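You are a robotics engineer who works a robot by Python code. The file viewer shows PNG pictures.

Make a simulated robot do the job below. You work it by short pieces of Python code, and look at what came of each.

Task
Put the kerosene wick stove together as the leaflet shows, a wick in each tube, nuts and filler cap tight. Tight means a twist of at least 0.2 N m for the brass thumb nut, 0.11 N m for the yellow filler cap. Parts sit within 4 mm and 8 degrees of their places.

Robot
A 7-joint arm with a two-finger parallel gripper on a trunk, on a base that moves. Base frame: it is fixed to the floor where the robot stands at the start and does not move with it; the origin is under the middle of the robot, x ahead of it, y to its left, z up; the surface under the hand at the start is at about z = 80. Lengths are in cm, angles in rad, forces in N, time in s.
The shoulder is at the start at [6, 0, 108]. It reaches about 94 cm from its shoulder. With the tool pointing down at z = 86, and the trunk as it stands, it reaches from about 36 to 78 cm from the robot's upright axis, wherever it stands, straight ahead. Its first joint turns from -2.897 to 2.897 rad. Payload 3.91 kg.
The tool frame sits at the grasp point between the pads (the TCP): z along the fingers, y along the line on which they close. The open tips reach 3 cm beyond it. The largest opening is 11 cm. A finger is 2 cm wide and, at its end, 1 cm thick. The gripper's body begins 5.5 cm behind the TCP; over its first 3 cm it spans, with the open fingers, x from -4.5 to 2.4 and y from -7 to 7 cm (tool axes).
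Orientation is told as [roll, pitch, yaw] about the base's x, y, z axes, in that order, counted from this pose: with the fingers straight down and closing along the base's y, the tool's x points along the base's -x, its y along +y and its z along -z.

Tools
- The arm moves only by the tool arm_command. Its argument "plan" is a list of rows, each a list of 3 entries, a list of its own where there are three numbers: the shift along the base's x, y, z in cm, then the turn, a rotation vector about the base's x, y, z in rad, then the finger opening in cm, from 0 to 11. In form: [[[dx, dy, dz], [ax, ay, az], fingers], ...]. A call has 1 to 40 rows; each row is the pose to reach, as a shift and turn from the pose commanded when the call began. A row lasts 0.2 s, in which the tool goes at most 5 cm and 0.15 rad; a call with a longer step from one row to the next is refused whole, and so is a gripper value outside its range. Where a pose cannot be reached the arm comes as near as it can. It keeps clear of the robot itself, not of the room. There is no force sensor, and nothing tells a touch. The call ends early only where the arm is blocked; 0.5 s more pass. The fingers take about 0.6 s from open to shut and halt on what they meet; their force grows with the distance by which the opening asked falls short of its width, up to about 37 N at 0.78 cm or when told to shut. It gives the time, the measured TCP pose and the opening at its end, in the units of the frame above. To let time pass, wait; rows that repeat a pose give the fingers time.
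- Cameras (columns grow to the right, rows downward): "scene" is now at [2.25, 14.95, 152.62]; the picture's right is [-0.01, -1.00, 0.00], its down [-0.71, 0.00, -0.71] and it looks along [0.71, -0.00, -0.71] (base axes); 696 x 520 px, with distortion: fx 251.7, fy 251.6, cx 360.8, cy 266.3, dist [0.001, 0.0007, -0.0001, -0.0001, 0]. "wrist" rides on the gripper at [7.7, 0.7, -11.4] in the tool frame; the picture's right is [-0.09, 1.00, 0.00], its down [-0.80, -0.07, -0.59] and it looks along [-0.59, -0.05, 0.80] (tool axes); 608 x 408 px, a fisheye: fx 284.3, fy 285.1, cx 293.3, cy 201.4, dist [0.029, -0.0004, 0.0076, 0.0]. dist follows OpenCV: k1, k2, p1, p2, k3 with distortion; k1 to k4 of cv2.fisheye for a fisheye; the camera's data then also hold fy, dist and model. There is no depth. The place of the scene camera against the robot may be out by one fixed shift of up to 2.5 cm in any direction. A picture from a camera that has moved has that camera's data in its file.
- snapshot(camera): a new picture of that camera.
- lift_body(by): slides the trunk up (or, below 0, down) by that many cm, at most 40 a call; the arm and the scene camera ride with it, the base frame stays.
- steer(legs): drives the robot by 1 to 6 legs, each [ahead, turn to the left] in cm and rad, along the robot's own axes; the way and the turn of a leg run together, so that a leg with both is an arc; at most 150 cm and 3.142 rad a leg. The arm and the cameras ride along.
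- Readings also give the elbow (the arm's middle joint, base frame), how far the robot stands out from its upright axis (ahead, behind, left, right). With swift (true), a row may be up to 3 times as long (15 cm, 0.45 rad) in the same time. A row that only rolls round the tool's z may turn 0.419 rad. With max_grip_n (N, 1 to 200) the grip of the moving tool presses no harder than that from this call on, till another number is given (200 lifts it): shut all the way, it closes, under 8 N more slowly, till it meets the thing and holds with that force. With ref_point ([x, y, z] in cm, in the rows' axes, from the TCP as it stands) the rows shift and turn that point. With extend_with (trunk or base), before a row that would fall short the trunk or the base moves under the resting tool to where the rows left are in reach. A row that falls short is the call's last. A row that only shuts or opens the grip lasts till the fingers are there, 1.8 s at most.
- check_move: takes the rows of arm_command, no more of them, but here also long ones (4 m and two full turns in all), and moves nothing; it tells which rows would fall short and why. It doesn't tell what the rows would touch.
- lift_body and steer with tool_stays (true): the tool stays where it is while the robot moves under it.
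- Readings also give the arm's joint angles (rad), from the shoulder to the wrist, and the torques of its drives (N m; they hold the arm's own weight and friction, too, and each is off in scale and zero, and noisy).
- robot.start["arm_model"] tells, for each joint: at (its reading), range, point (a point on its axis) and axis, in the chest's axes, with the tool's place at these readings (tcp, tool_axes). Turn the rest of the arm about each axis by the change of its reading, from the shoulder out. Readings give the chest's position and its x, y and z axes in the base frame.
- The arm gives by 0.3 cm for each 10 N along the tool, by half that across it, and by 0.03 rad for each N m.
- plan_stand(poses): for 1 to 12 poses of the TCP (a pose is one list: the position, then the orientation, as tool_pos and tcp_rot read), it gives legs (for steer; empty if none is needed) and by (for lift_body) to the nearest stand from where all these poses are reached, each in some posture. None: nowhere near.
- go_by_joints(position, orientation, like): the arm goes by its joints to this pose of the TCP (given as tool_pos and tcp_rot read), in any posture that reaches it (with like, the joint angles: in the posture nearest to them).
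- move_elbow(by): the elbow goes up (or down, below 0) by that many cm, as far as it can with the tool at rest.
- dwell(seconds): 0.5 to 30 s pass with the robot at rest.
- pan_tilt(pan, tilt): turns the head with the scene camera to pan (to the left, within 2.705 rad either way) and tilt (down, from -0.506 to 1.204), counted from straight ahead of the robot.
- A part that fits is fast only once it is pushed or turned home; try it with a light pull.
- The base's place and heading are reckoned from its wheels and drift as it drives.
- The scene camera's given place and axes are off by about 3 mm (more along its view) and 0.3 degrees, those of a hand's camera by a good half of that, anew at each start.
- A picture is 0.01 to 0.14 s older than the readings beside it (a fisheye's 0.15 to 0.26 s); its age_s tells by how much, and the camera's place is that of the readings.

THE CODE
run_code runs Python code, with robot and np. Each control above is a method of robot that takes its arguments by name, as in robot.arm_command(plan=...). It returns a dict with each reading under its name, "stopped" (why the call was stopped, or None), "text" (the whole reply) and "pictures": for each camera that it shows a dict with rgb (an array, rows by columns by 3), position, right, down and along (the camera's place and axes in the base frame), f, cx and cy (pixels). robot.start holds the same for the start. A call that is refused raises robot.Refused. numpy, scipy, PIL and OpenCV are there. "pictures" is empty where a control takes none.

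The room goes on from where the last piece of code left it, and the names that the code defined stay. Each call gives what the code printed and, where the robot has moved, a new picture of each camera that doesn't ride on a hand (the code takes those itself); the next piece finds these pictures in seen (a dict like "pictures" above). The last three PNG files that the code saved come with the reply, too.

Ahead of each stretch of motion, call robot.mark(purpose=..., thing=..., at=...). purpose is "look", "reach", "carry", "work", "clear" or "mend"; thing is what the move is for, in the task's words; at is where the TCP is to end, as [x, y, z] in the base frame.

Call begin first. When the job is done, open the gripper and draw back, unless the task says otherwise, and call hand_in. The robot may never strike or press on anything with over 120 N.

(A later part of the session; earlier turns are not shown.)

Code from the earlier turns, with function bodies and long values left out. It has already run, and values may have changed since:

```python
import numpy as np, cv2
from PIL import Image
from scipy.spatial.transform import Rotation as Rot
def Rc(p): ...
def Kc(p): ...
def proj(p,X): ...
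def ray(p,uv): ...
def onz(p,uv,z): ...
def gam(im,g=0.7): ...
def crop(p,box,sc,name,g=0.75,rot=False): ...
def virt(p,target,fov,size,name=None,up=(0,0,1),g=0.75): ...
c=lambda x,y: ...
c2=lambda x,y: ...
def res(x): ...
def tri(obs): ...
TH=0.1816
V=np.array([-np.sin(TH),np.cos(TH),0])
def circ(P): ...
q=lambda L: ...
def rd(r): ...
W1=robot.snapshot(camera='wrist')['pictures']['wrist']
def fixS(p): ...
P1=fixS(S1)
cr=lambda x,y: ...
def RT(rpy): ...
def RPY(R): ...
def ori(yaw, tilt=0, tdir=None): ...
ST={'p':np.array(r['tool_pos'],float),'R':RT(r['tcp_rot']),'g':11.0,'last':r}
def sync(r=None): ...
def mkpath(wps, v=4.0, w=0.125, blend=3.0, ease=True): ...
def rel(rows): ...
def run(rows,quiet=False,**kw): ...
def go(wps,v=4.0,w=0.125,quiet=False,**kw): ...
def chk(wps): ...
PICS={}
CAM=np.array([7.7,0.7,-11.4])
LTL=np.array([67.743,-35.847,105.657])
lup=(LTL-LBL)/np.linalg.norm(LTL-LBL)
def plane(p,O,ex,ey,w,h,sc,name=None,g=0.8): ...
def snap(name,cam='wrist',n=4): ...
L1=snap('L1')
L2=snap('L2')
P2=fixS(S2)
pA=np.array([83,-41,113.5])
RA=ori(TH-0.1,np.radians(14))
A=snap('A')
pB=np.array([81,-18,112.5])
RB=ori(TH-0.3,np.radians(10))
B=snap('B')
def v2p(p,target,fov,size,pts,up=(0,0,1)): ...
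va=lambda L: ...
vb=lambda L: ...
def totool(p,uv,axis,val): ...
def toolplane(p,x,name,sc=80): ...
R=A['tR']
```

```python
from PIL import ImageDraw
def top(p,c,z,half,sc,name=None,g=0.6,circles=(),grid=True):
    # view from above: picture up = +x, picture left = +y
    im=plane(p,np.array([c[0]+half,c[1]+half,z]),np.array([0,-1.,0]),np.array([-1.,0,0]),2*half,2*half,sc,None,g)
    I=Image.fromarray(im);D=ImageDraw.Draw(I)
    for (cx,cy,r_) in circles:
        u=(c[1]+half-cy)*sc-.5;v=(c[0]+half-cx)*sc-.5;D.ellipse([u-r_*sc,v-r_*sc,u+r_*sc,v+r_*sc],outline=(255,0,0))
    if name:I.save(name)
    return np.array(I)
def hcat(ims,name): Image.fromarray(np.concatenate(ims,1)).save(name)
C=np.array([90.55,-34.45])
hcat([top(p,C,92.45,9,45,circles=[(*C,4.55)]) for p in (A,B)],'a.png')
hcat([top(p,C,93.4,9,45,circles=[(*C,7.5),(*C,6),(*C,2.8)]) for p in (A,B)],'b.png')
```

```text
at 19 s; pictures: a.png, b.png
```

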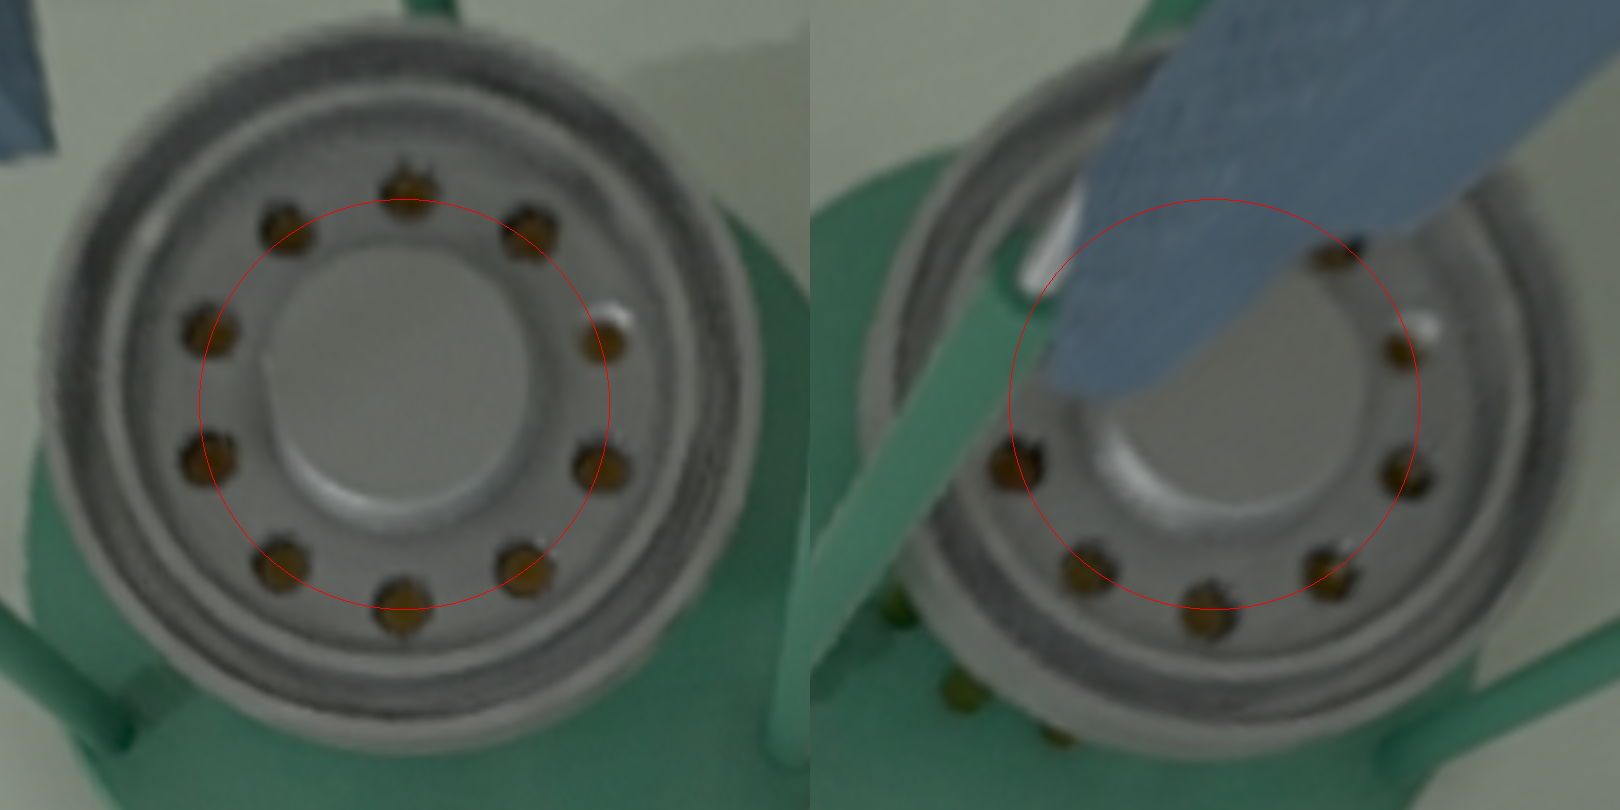

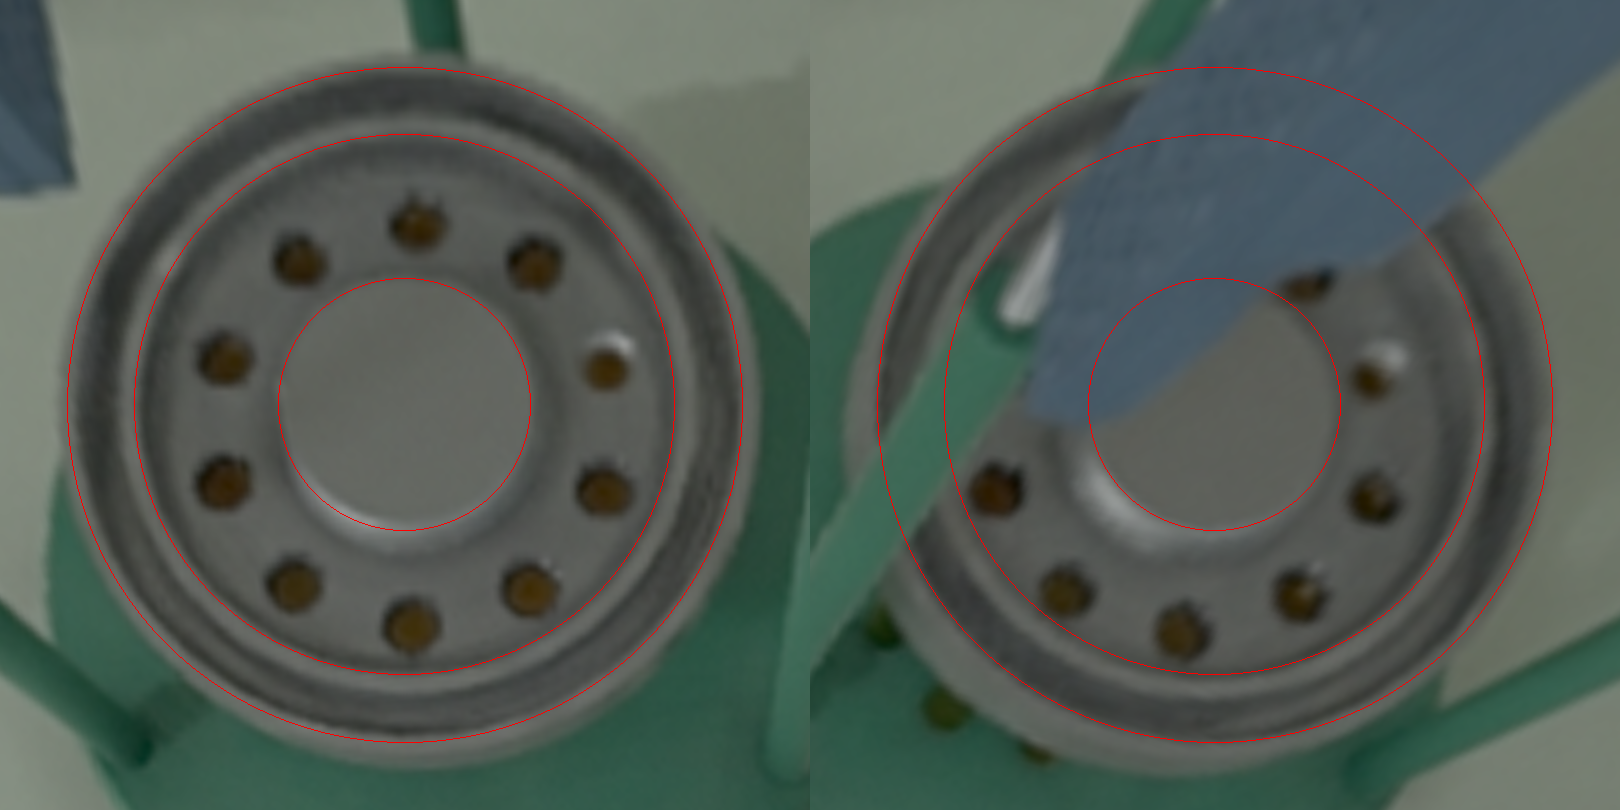

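```python
W1['tp']=np.array([58.95,-1.88,114.95]);W1['tR']=RT([-0.001,-0.001,0.189])
print('leaf base BLback',tri([(B,cr(893,808)),(W1,cr(982,558))]))
print('wedge corner',tri([(B,cr(987,760)),(W1,cr(1048,551))]))
print(onz(B,[cr(1140,616),cr(1165,575)],80.2))
s6=lambda x,y:(170+(x+.5)/6-.5,250+(y+.5)/6-.5)
s9=lambda x,y:(440+(x+.5)/9-.5,205+(y+.5)/9-.5)
# scene camera against the hand camera's points
XS=np.array([[81.048,-34.306,87.235],[85.287,-43.627,103.225],[85.494,-25.246,103.474],[86.021,-34.373,92.401],[86.884,-37.119,92.466],[89.102,-38.812,92.471],[86.956,-31.707,92.398],[89.272,-30.111,92.474]])
us=np.array([s9(*a) for a in [(490,790),(957,420),(367,347),(521,598),(597,594),(630,555),(442,572),(386,523)]])
print(proj(P2,XS)-us)
print('cap',tri([(P2,s6(1131,188)),(W1,cr(513,414))]))
print('tray corner',tri([(A,cr(212,648)),(B,cr(425,665))]))
for z in (88.5,89,89.5,90,90.5):
    print(z,'sleeve B',circ(onz(B,[cr(*a) for a in [(310,656),(350,668),(380,705),(383,750),(368,795),(226,750),(236,702),(268,668)]],z))[:2],
      'A',circ(onz(A,[cr(*a) for a in [(95,614),(122,625),(129,660),(112,705),(80,733),(45,735),(29,700),(40,655),(65,627)]],z))[:2])
for z in (88.5,89,89.5,90,90.5):
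    print(z,'drum W1',circ(onz(W1,[cr(*a) for a in [(600,448),(665,467),(700,525),(680,595),(610,632),(535,607),(497,535),(525,475)]],z))[:2],
      'S',circ(onz(P2,[s6(*a) for a in [(1280,225),(1380,258),(1427,340),(1390,420),(1290,452),(1185,415),(1143,335),(1185,257)]],z))[:2])
plane(L1,LTL-10.5*V-11*lup,-V,-lup,11,9,110,'a.png',g=0.6);
plane(L2,LTL-31*V-2.5*lup,-V,-lup,11,9,110,'b.png',g=0.6);
```

```text
leaf base BLback (array([ 71.26 , -34.809,  79.977]), [array([-1.076, -0.089]), array([0.743, 0.248])])
wedge corner (array([ 71.651, -43.067,  80.704]), [array([ 0.245, -0.017]), array([-0.177, -0.031])])
[[ 76.028 -67.655  80.2  ]
 [ 78.329 -75.174  80.2  ]]
[[ 0.675  0.066]
 [ 0.053  0.105]
 [ 0.304 -0.183]
 [ 0.506 -0.006]
 [ 0.358 -0.458]
 [ 0.572 -0.13 ]
 [ 0.333 -0.135]
 [ 0.568 -0.199]]
cap (array([82.45 , 12.076, 81.809]), [array([0.11 , 0.188]), array([0.234, 0.341])])
tray corner (array([89.472, -3.401, 82.524]), [array([ 0.111, -1.078]), array([0.212, 1.262])])
88.5 sleeve B (array([82.11,  3.38]), np.float64(5.929055415318529)) A (array([82.126,  4.61 ]), np.float64(5.93398855434631))
89 sleeve B (array([81.956,  3.097]), np.float64(5.842220977485313)) A (array([81.988,  3.948]), np.float64(5.847788836821514))
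89.5 sleeve B (array([81.801,  2.814]), np.float64(5.755386539650857)) A (array([81.849,  3.287]), np.float64(5.761589119297419))
90 sleeve B (array([81.647,  2.531]), np.float64(5.668552101816807)) A (array([81.711,  2.625]), np.float64(5.6753894017745035))
90.5 sleeve B (array([81.493,  2.248]), np.float64(5.581717663982624)) A (array([81.572,  1.964]), np.float64(5.5891896842498285))
88.5 drum W1 (array([67.938,  1.288]), np.float64(7.414035145116177)) S (array([68.387,  1.213]), np.float64(7.2539804556090735))
89 drum W1 (array([67.717,  1.237]), np.float64(7.31640497465117)) S (array([68.016,  1.201]), np.float64(7.19722626236258))
89.5 drum W1 (array([67.496,  1.187]), np.float64(7.218774804185948)) S (array([67.646,  1.19 ]), np.float64(7.140472069115774))
90 drum W1 (array([67.274,  1.137]), np.float64(7.12114463372078)) S (array([67.275,  1.178]), np.float64(7.08371787586942))
90.5 drum W1 (array([67.053,  1.086]), np.float64(7.02351446325634)) S (array([66.905,  1.167]), np.float64(7.02696368262306))
at 19 s; pictures: a.png, b.png
```

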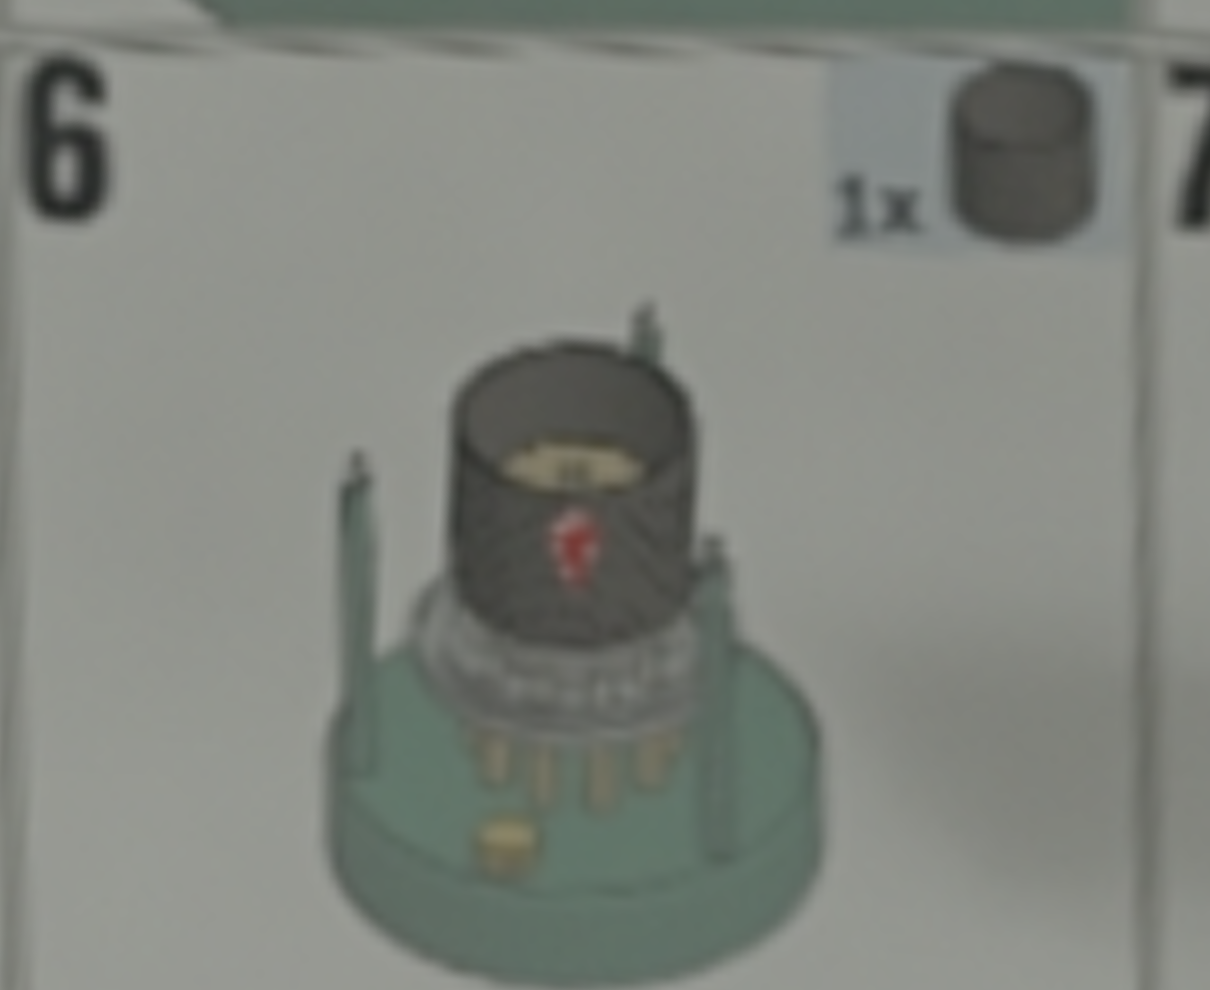

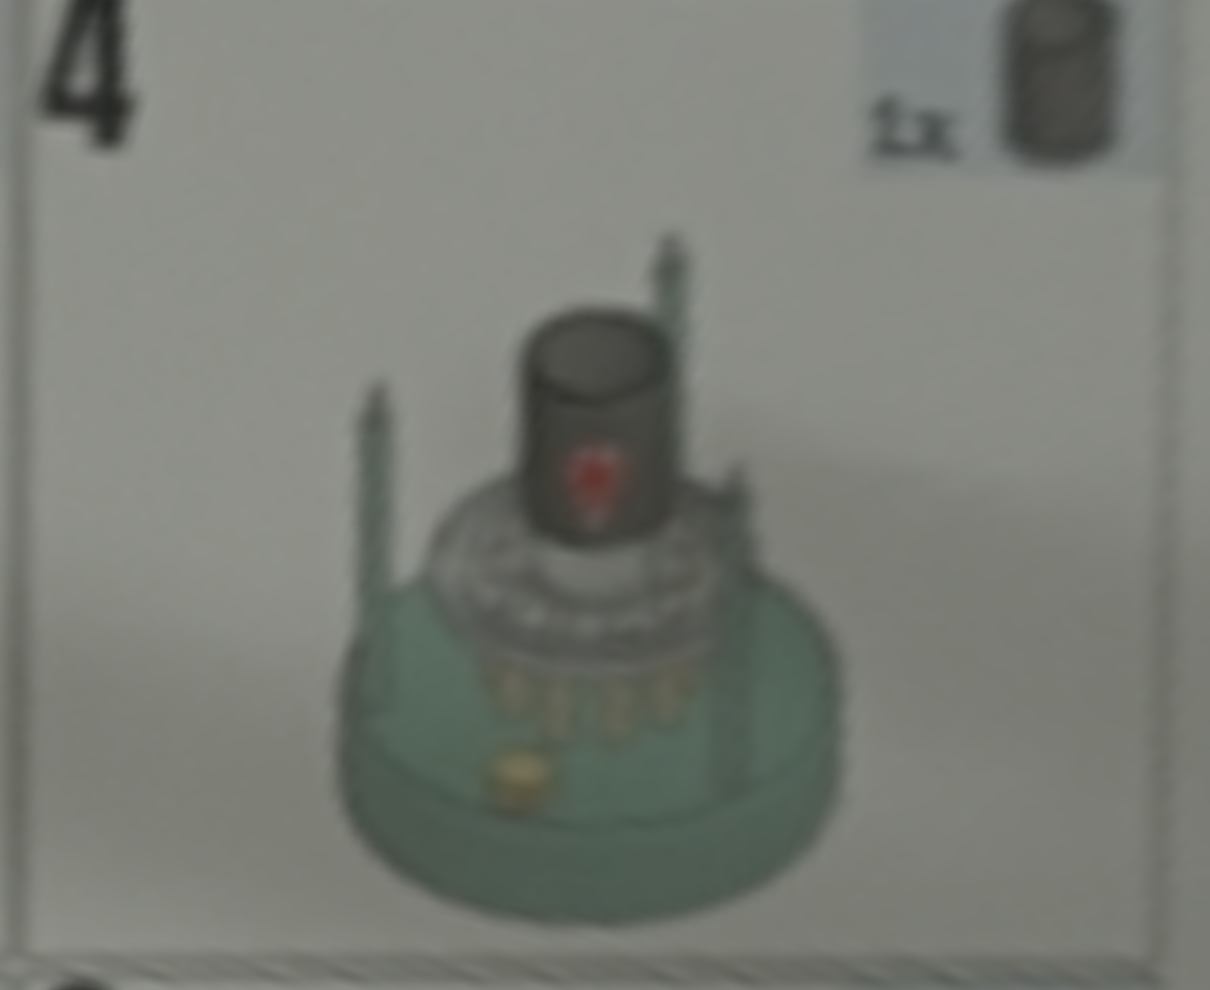

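```python
TAU=np.radians(12)
Rcap=ori(-1.39,TAU)
Gc=np.array([-0.45,0,3.0])
capxy=np.array([82.45,12.08])
pg=np.r_[capxy,80.85]-Rcap@Gc
pre=pg-8*Rcap[:,2]
print(pg,pre)
chk([([82,4,104],ori(-0.9,TAU)),(pre,Rcap),(pg,Rcap)])
go([([82,7,103],ori(-1.0,TAU),6.0),(pre,Rcap,4.6)])
C1=snap('C1')
crop(C1,(0,0,608,408),2,'w.png',rot=True,g=0.6)
virt(C1,[82.45,12.08,81.2],24,(900,900),'a.png',g=0.6);
toolplane(C1,1.0,'b.png');
```

```text
[82.259 13.127 83.691] [81.96  14.763 91.516]
every row is in reach
t 22.1 pos [81.93, 14.97, 91.73] rot [-0.002, -0.213, -1.393] gap 4.57 err [-0.03  0.21  0.21] [-0.004  0.001 -0.003] 
  q [-0.819, 1.152, -0.953, 1.194, 0.688, 1.21, 1.541] tau [0.5, -37.13, -9.01, -7.83, -0.15, 0.03, -0.04]
at 22 s; pictures: scene, w.png, a.png, b.png
```

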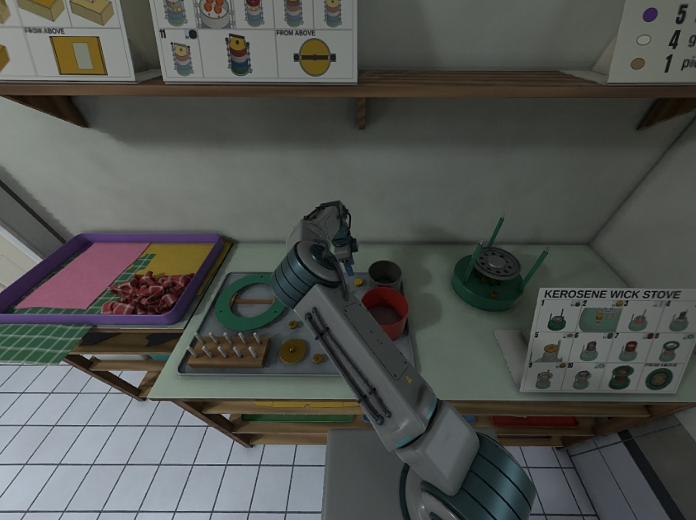

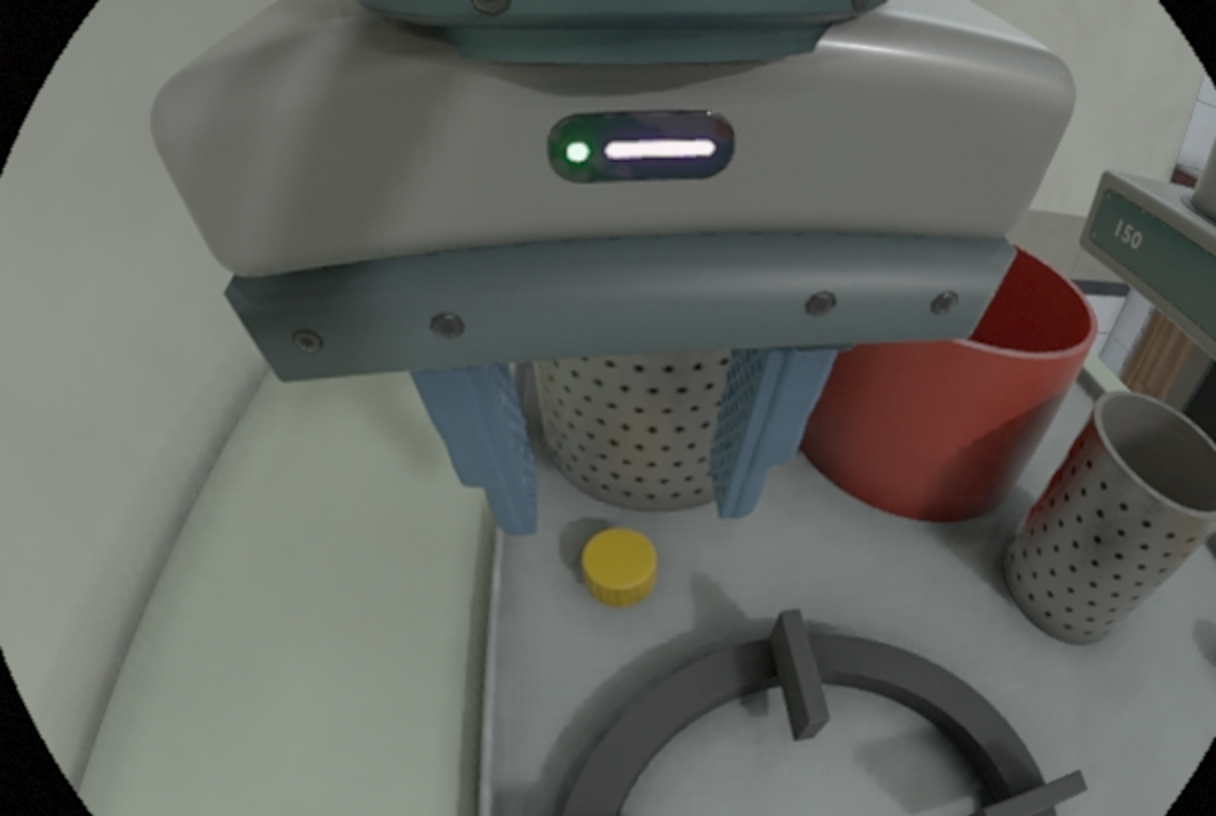

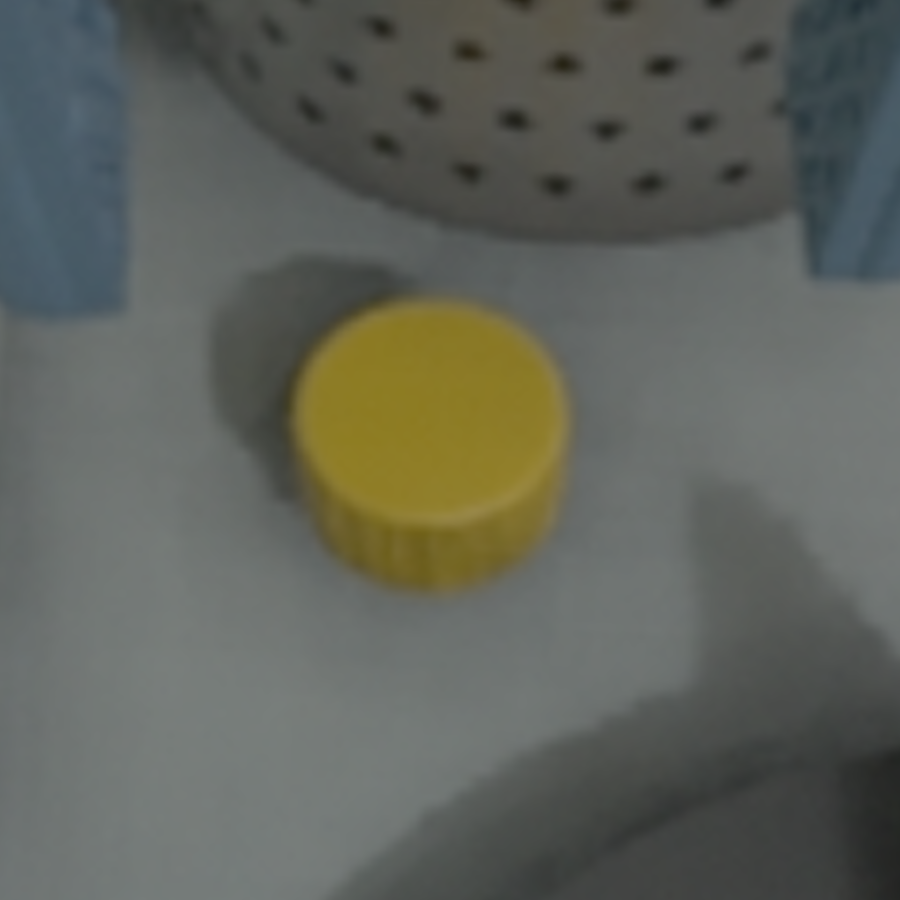

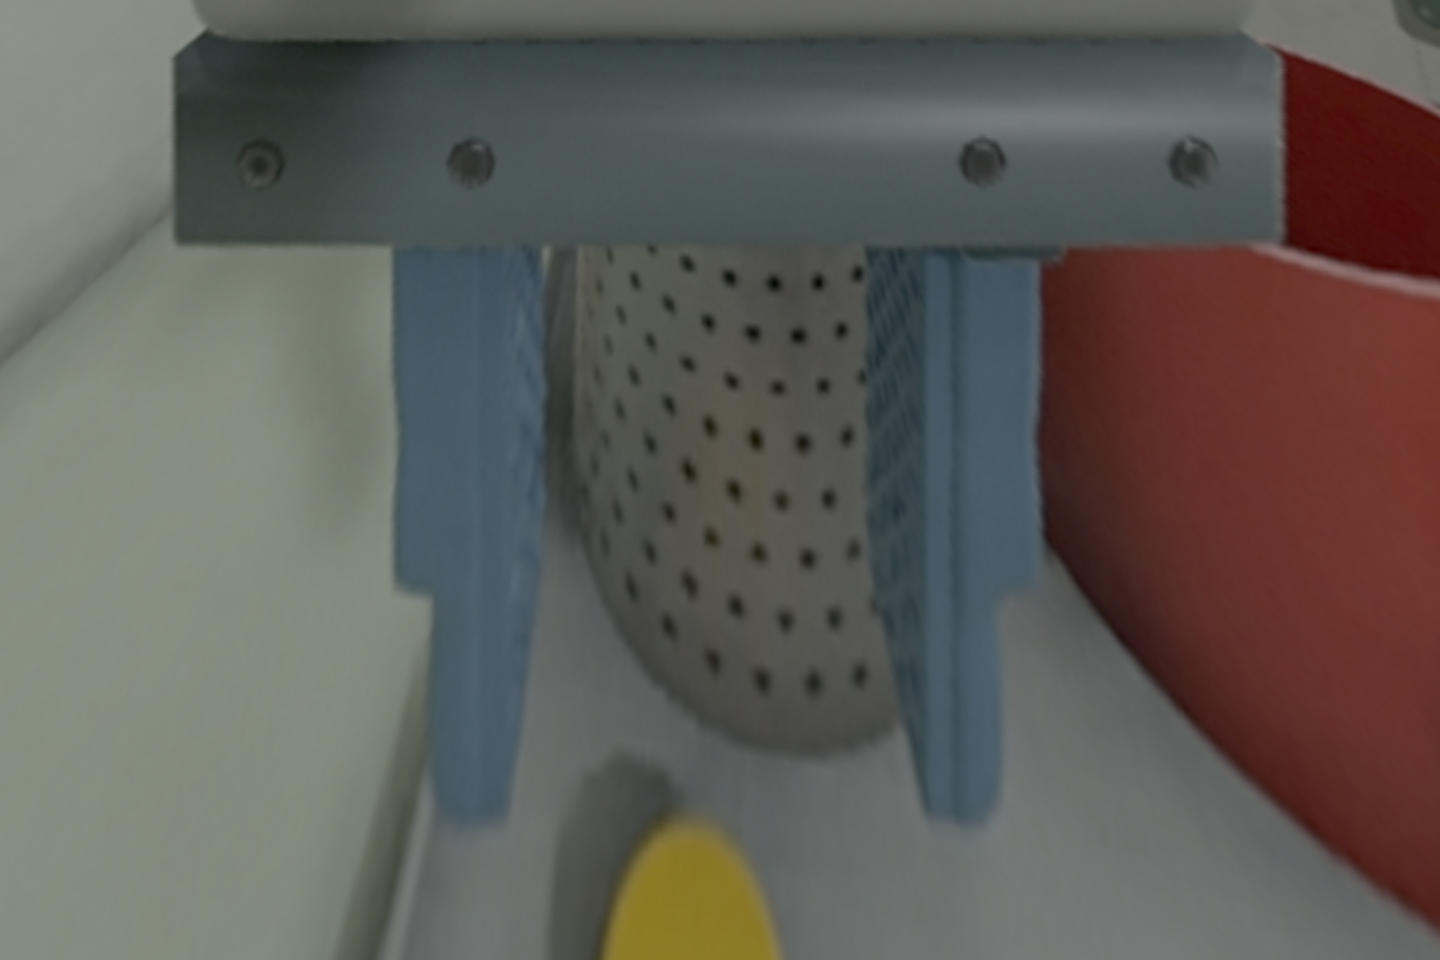

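```python
o=robot.snapshot(camera='wrist');print(o['text']);print(o.keys())
for n,p in PICS.items():
    if p['model']=='fisheye':
        print(n,(p['position']-p['tp'])@p['tR'],Rot.from_matrix(p['tR'].T@Rc(p).T).as_rotvec(),p['position'])
print(o['pictures']['wrist']['position'])
RTC=Rot.from_matrix([p['tR'].T@Rc(p).T for n,p in PICS.items() if p['model']=='fisheye']).mean().as_matrix();print(RTC.T)
def toolcam(p,pos=None,R=None):
    q=dict(p);R=RTC if R is None else R;q['position']=CAM if pos is None else pos;q['right'],q['down'],q['along']=R.T;return q
ims=[plane(toolcam(p),np.array([1,8,-1.5]),np.array([0,-1.,0]),np.array([0,0,1.]),16,5,100,None,0.6) for p in (A,B,C1)]
Image.fromarray(np.concatenate(ims,0)).save('a.png')
```

```text
taken
dict_keys(['stopped', 'text', 'taken', 'pictures'])
L1 [  7.772   0.771 -11.559] [-0.478 -0.528  1.597] [ 44.27 -55.6  104.86]
L2 [  7.577   0.744 -11.462] [-0.48  -0.526  1.594] [ 47.56 -59.15 106.83]
A [  7.656   0.837 -11.45 ] [-0.482 -0.528  1.596] [ 72.6  -40.93 122.92]
B [  7.749   0.816 -11.486] [-0.48  -0.525  1.599] [ 71.57 -15.95 122.64]
C1 [  7.798   0.694 -11.449] [-0.479 -0.528  1.595] [ 80.86  24.98 101.27]
[ 80.86  24.98 101.27]
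[[-0.088  0.996  0.002]
 [-0.802 -0.07  -0.594]
 [-0.591 -0.054  0.805]]
at 22 s; pictures: a.png
```

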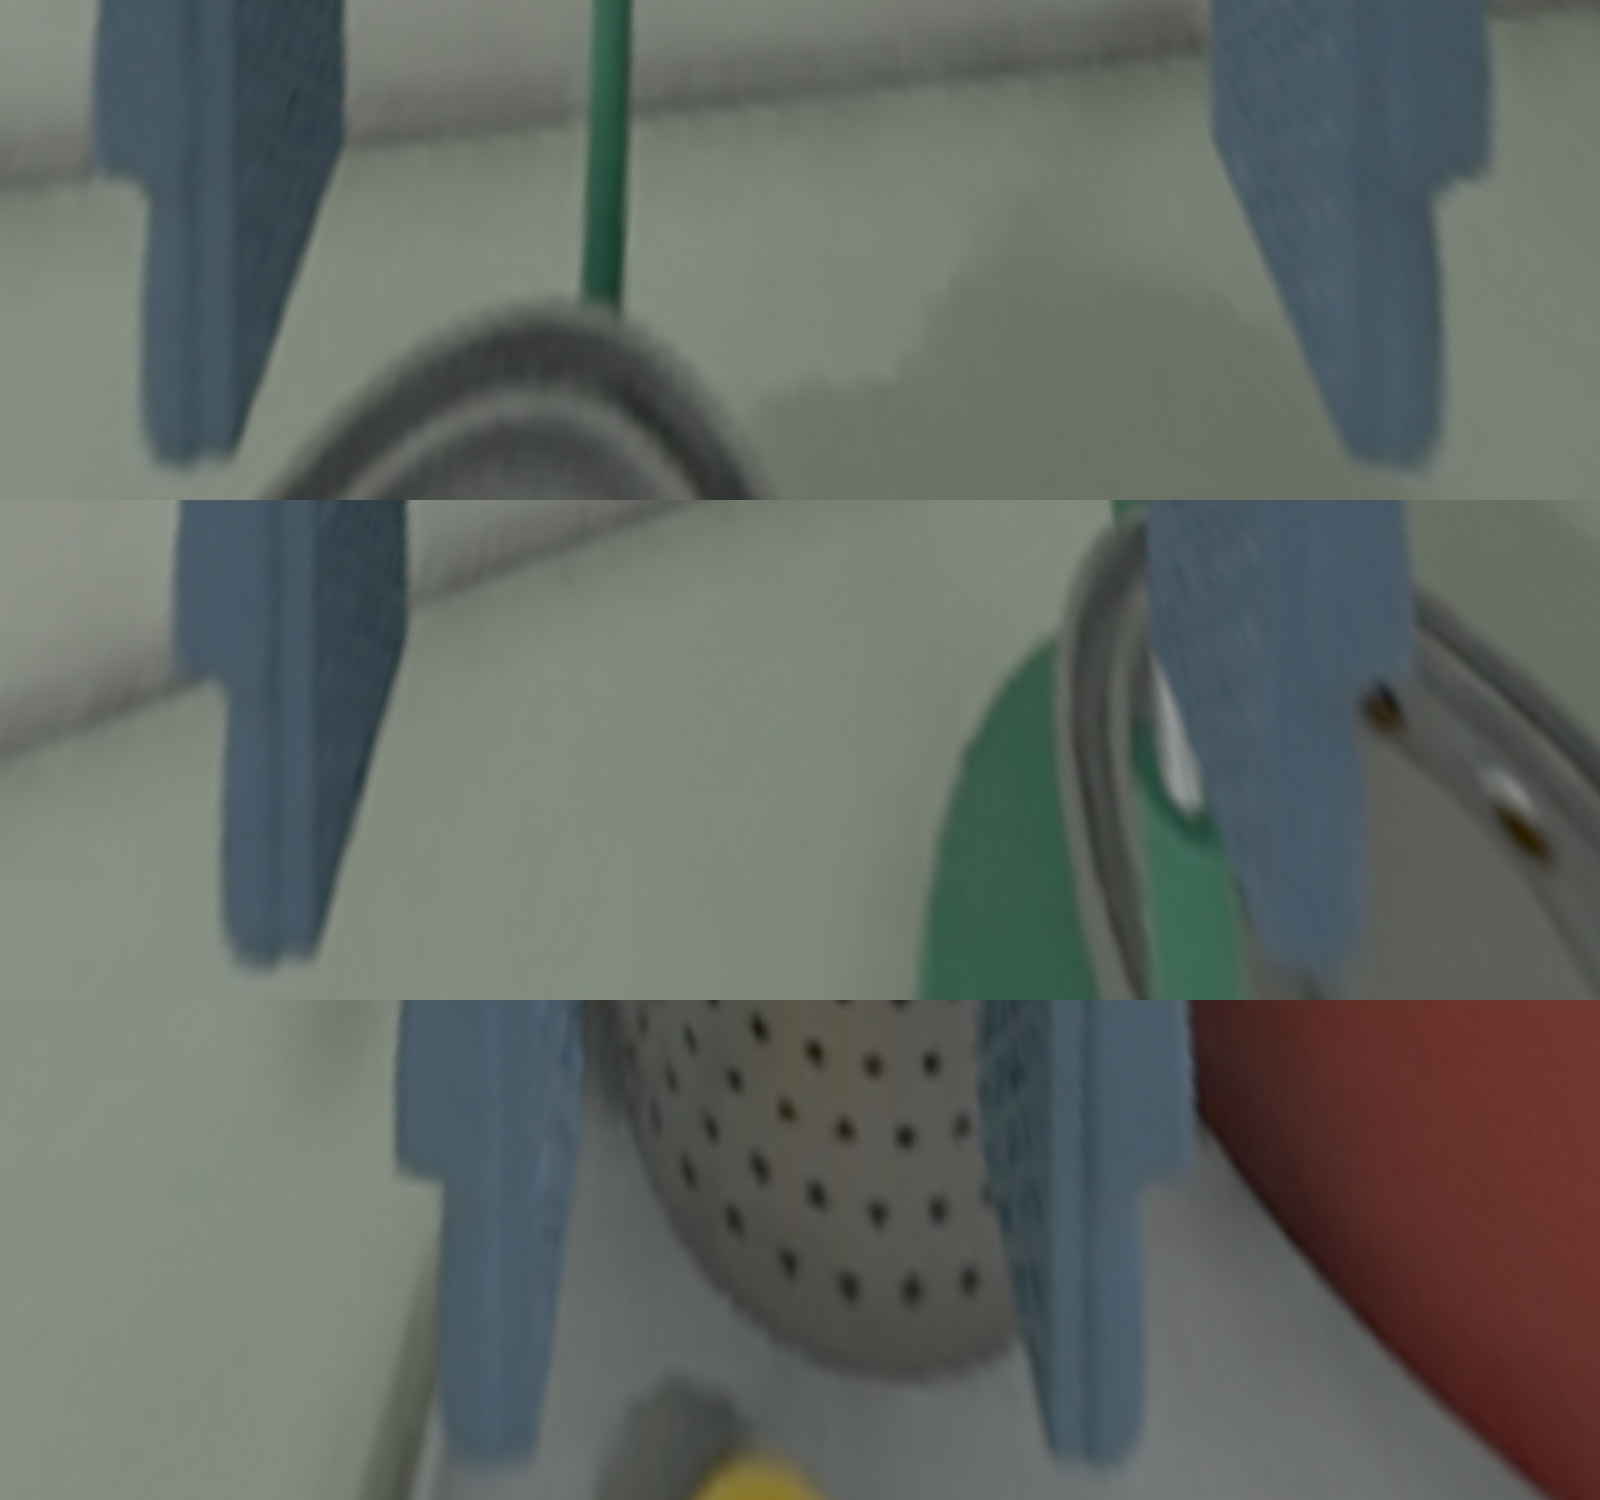

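```python
CAMN=np.array([7.71,0.77,-11.48]);CAMT=np.array([7.65,0.65,-11.44]);RTCT=RTC.copy()
def cal(p,wt=0.5):
    q=dict(p)
    if 'raw' not in p: p['raw']=(np.array(p['position'],float),Rc(p))
    pos,Rr=p['raw'];q['raw']=p['raw']
    R1=Rr.T@RTC.T;p1=pos-R1@CAMN
    R=Rot.from_matrix([R1,p['tR']]).mean(weights=[1-wt,wt]).as_matrix();t=(1-wt)*p1+wt*p['tp']
    q['T']=t;q['R']=R;q['position']=t+R@CAMT;q['right'],q['down'],q['along']=(R@RTCT).T
    return q
for wt in (0,0.5,1):
    a_,b_=cal(A,wt),cal(B,wt)
    print(wt,[np.round(tri([(a_,va(a)[0]),(b_,vb(b)[0])])[1][0][1],2) for a,b in [((459,836),(727,762)),((943,577),(880,186)),((522,629),(625,586)),((704,593),(644,465)),((437,491),(460,605))]],tri([(a_,va((459,836))[0]),(b_,vb((727,762))[0])])[0])
vc=lambda L:v2p(C1,[82.45,12.08,81.2],24,(900,900),L)
ctop=vc([(430,297),(510,318),(560,365),(571,420),(540,485),(440,522),(345,495),(293,420),(305,365),(355,317)])
cbot=vc([(440,593),(380,582),(330,548),(500,578),(545,535)])
c1=cal(C1);w1=cal(W1)
print(tri([(c1,ctop.mean(0)*0+vc((432,408))[0]),(w1,cr(513,414)),(P2,s6(1131,188))]))
for z in (81.6,81.8,82.0): print(z,circ(onz(c1,ctop,z))[:2])
for z in (80.2,80.4,80.6): print(z,circ(onz(c1,cbot,z))[:2])
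sb=[cr(*a) for a in [(548,455),(570,483),(610,503),(655,511),(700,506)]]
for z in (80.2,80.4,80.6): print(z,'sleeve',circ(onz(c1,sb,z))[:2],np.hypot(*(onz(c1,sb,z)[:,:2]-[81.65,2.5]).T))
db=[cr(*a) for a in [(803,450),(840,488),(890,513),(940,521),(985,512)]]
for z in (80.2,80.4,80.6): print(z,'drum',np.hypot(*(onz(c1,db,z)[:,:2]-[67.27,1.15]).T))
```

```text
0 [np.float64(-0.74), np.float64(-1.41), np.float64(-0.42), np.float64(-0.57), np.float64(-0.47)] [ 81.109 -34.423  87.226]
0.5 [np.float64(-0.29), np.float64(-0.79), np.float64(0.05), np.float64(-0.1), np.float64(-0.04)] [ 81.094 -34.481  87.256]
1 [np.float64(0.16), np.float64(-0.17), np.float64(0.52), np.float64(0.38), np.float64(0.38)] [ 81.079 -34.539  87.287]
(array([82.563, 11.945, 81.839]), [array([-0.527, -1.033]), array([0.614, 0.178]), array([ 0.509, -0.039])])
81.6 (array([82.632, 11.663]), np.float64(1.5423044910035892))
81.8 (array([82.613, 11.798]), np.float64(1.5266215148990097))
82.0 (array([82.595, 11.932]), np.float64(1.510938538789909))
80.2 (array([82.613, 11.801]), np.float64(1.4756910388243667))
80.4 (array([82.596, 11.925]), np.float64(1.46168254485078))
80.6 (array([82.578, 12.049]), np.float64(1.4476740508760755))
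80.2 sleeve (array([81.601,  1.688]), np.float64(6.334355777456013)) [5.922 5.725 5.526 5.526 5.615]
80.4 sleeve (array([81.593,  1.908]), np.float64(6.274224772794386)) [5.944 5.819 5.672 5.686 5.758]
80.6 sleeve (array([81.586,  2.128]), np.float64(6.21409376812991)) [5.972 5.918 5.818 5.846 5.901]
80.2 drum [6.818 6.868 6.901 6.945 7.095]
80.4 drum [6.952 7.053 7.092 7.1   7.174]
80.6 drum [7.09  7.24  7.282 7.258 7.261]
at 22 s; pictures: none, as the robot has not moved
```

```python
ST['p']=ST['p']+np.array([-0.06,0.10,0.16])
pg=np.array([82.6,11.87,80.8])-Rcap@Gc
go([(pg,Rcap,4.0)],v=2.5)
C2=snap('C2');c2_=cal(C2)
def draw_tool(p,name,pts=(),box=(180,60,440,240),sc=5,g=0.6):
    im=Image.fromarray(gam(p['rgb'],g)).crop(box);im=im.resize((im.width*sc,im.height*sc),Image.BICUBIC);D=ImageDraw.Draw(im)
    for P_,col in pts:
        uv=(proj(p,P_)-box[:2]+.5)*sc-.5
        for u,v in uv: D.ellipse([u-1,v-1,u+1,v+1],fill=col)
    im.rotate(180).save(name)
def ring(c,r,z,n=60):
    a=np.linspace(0,2*np.pi,n,endpoint=False);return np.c_[c[0]+r*np.cos(a),c[1]+r*np.sin(a),np.full(n,z)]
draw_tool(c2_,'a.png',[(ring((82.6,11.87),1.5,81.9),'red'),(ring((82.6,11.87),1.47,80.35),'red')],box=(220,90,380,220),sc=8)
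```

```text
t 23.4 pos [82.49, 12.78, 83.68] rot [0.006, -0.214, -1.394] gap 4.05 err [ 0.08 -0.14  0.04] [-0.003 -0.007 -0.003] 
  q [-0.777, 1.246, -0.883, 1.234, 0.731, 1.059, 1.508] tau [0.33, -36.89, -8.86, -7.61, -0.07, -0.1, -0.09]
at 23 s; pictures: scene, a.png
```

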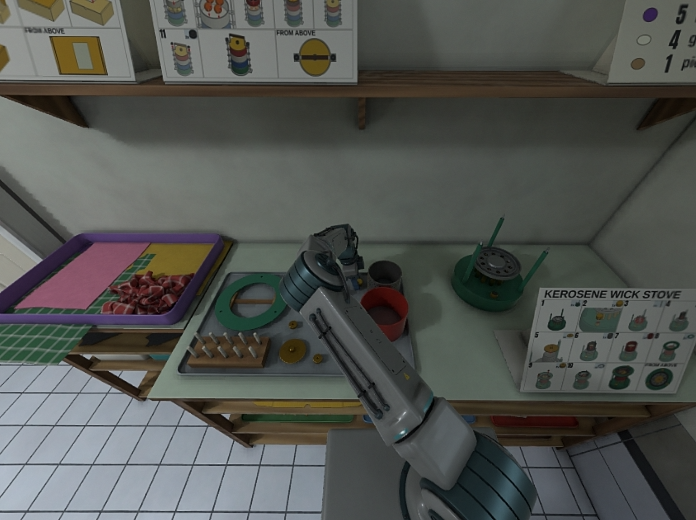

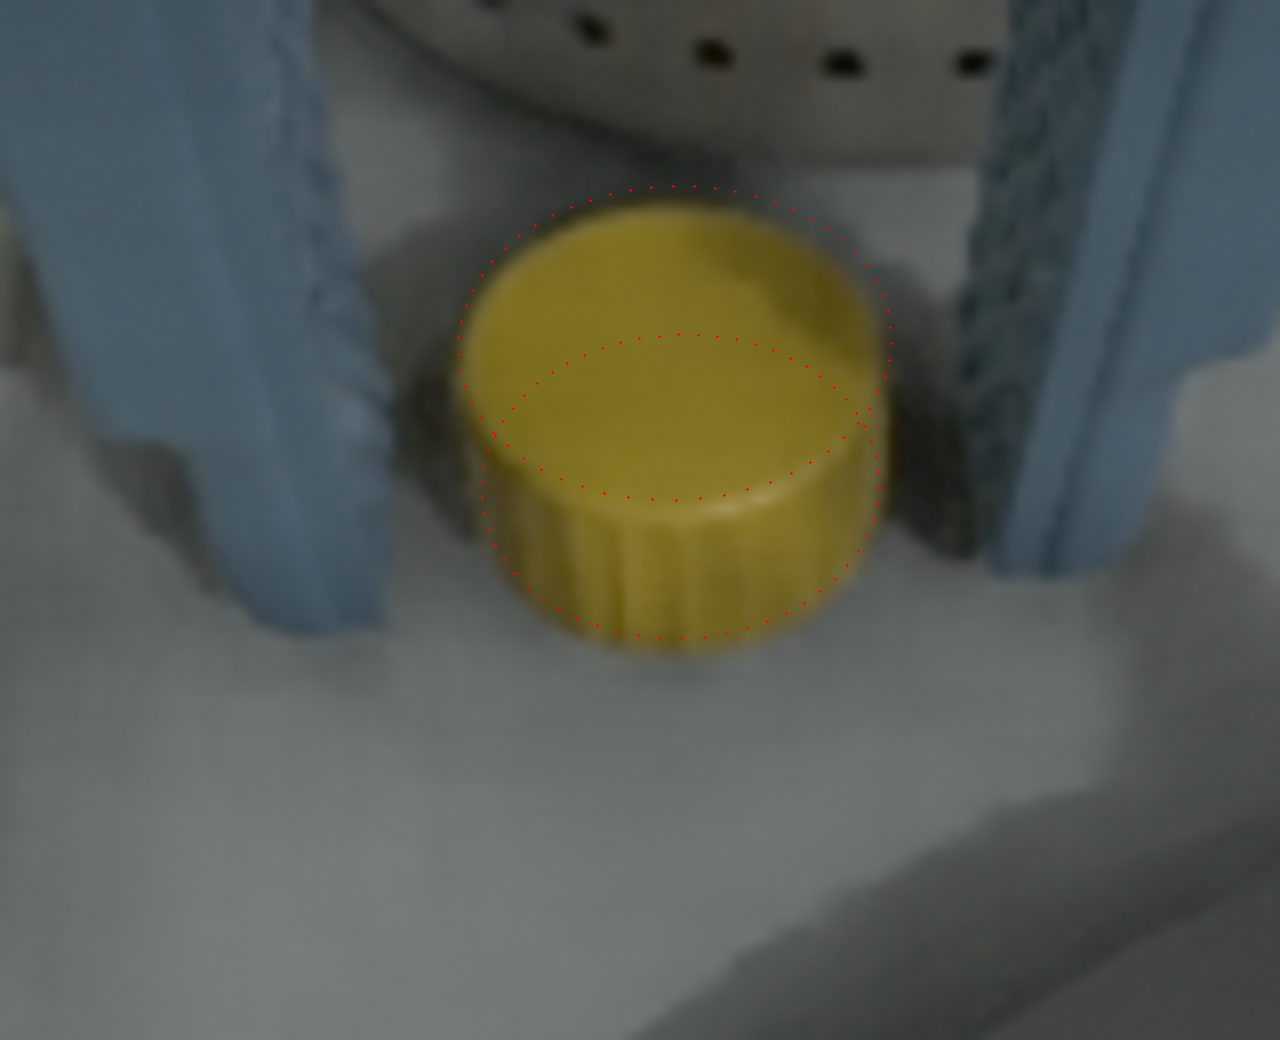

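```python
def grip(g,n=None,quiet=False):
    kw={} if n is None else {'max_grip_n':n}
    return run([(ST['p'].copy(),ST['R'].copy(),float(g))],quiet,**kw)
grip(0,14)
C3=snap('C3');c3_=cal(C3)
draw_tool(c3_,'a.png',[(ring((82.6,11.87),1.5,81.9),'red'),(ring((82.6,11.87),1.47,80.35),'red')],box=(220,90,380,220),sc=8)
print(c2_['T'],c3_['T'],cal(C2,0)['T'],cal(C3,0)['T'],RPY(cal(C2,0)['R']),RPY(cal(C3,0)['R']))
```

```text
t 24.9 pos [82.46, 12.72, 83.61] rot [0.005, -0.208, -1.392] gap 2.92 err [ 0.05 -0.2  -0.03] [ 0.002 -0.005 -0.001] 
  q [-0.773, 1.243, -0.88, 1.236, 0.733, 1.058, 1.503] tau [0.54, -37.5, -8.74, -6.78, -0.07, -0.13, -0.1]
[82.404 12.864 83.689] [82.444 12.77  83.616] [82.318 12.948 83.697] [82.428 12.82  83.623] [ 0.007 -0.213 -1.393] [ 0.006 -0.21  -1.392]
at 25 s; pictures: scene, a.png
```

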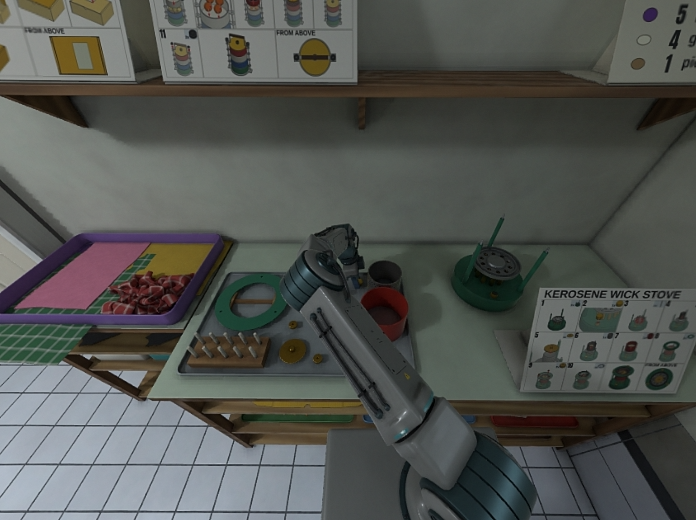

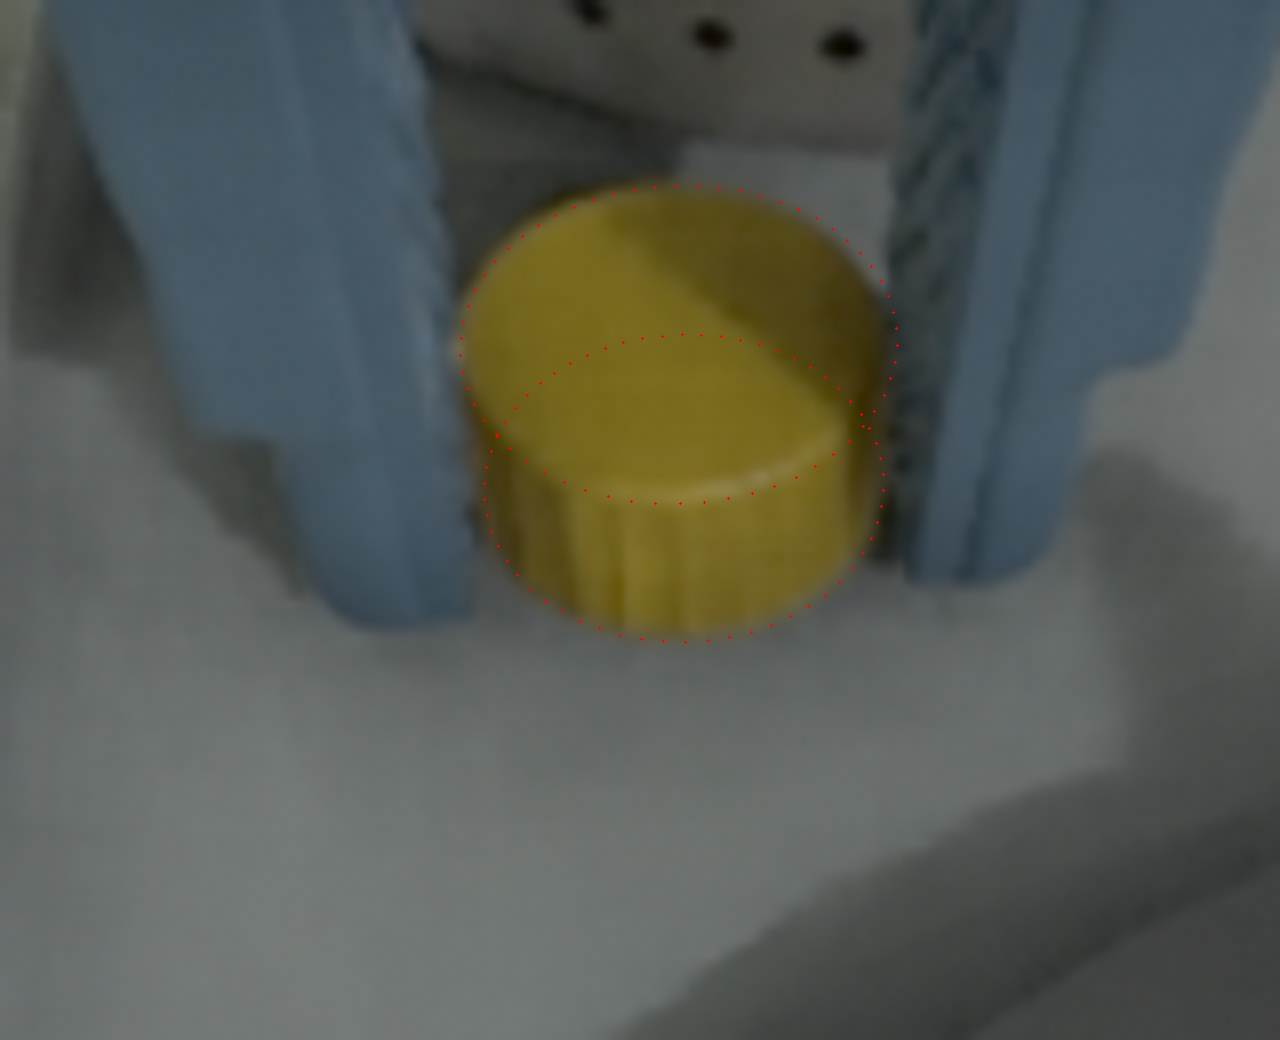

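```python
S3=snap('S3','scene');P3=fixS(S3)
def ov(p,T,R,pts,box,sc,name,g=0.55):
    im=Image.fromarray(gam(p['rgb'],g)).crop(box);im=im.resize((im.width*sc,im.height*sc),Image.BICUBIC);D=ImageDraw.Draw(im)
    for P_,col in pts:
        uv=(proj(p,T+np.array(P_)@R.T)-box[:2]+.5)*sc-.5
        for u,v in uv: D.ellipse([u-1,v-1,u+1,v+1],fill=col)
    im.save(name)
def boxe(lo,hi,n=12):
    L=[]
    for ax in range(3):
        o=[a for a in range(3) if a!=ax]
        for a in (lo[o[0]],hi[o[0]]):
            for b in (lo[o[1]],hi[o[1]]):
                for t in np.linspace(lo[ax],hi[ax],n):
                    p=[0,0,0];p[ax]=t;p[o[0]]=a;p[o[1]]=b;L.append(p)
    return np.array(L)
mod=[(boxe((-4.5,-5.8,-11.5),(2.4,5.8,-5.5)),'red'),(boxe((7.0,-0.8,-14.2),(10.2,2.2,-11)),'yellow'),(ring((0,0),3.6,-13.5),'lime'),(ring((0,0),3.6,-16),'lime'),(np.array([[0,0,-20.5]]),'white')]
ov(P1,W1['tp'],W1['tR'],mod,(355,130,475,295),7,'a.png')
ov(P3,c3_['T'],c3_['R'],mod,(290,200,400,310),9,'b.png')
```

```text
at 25 s; pictures: a.png, b.png
```

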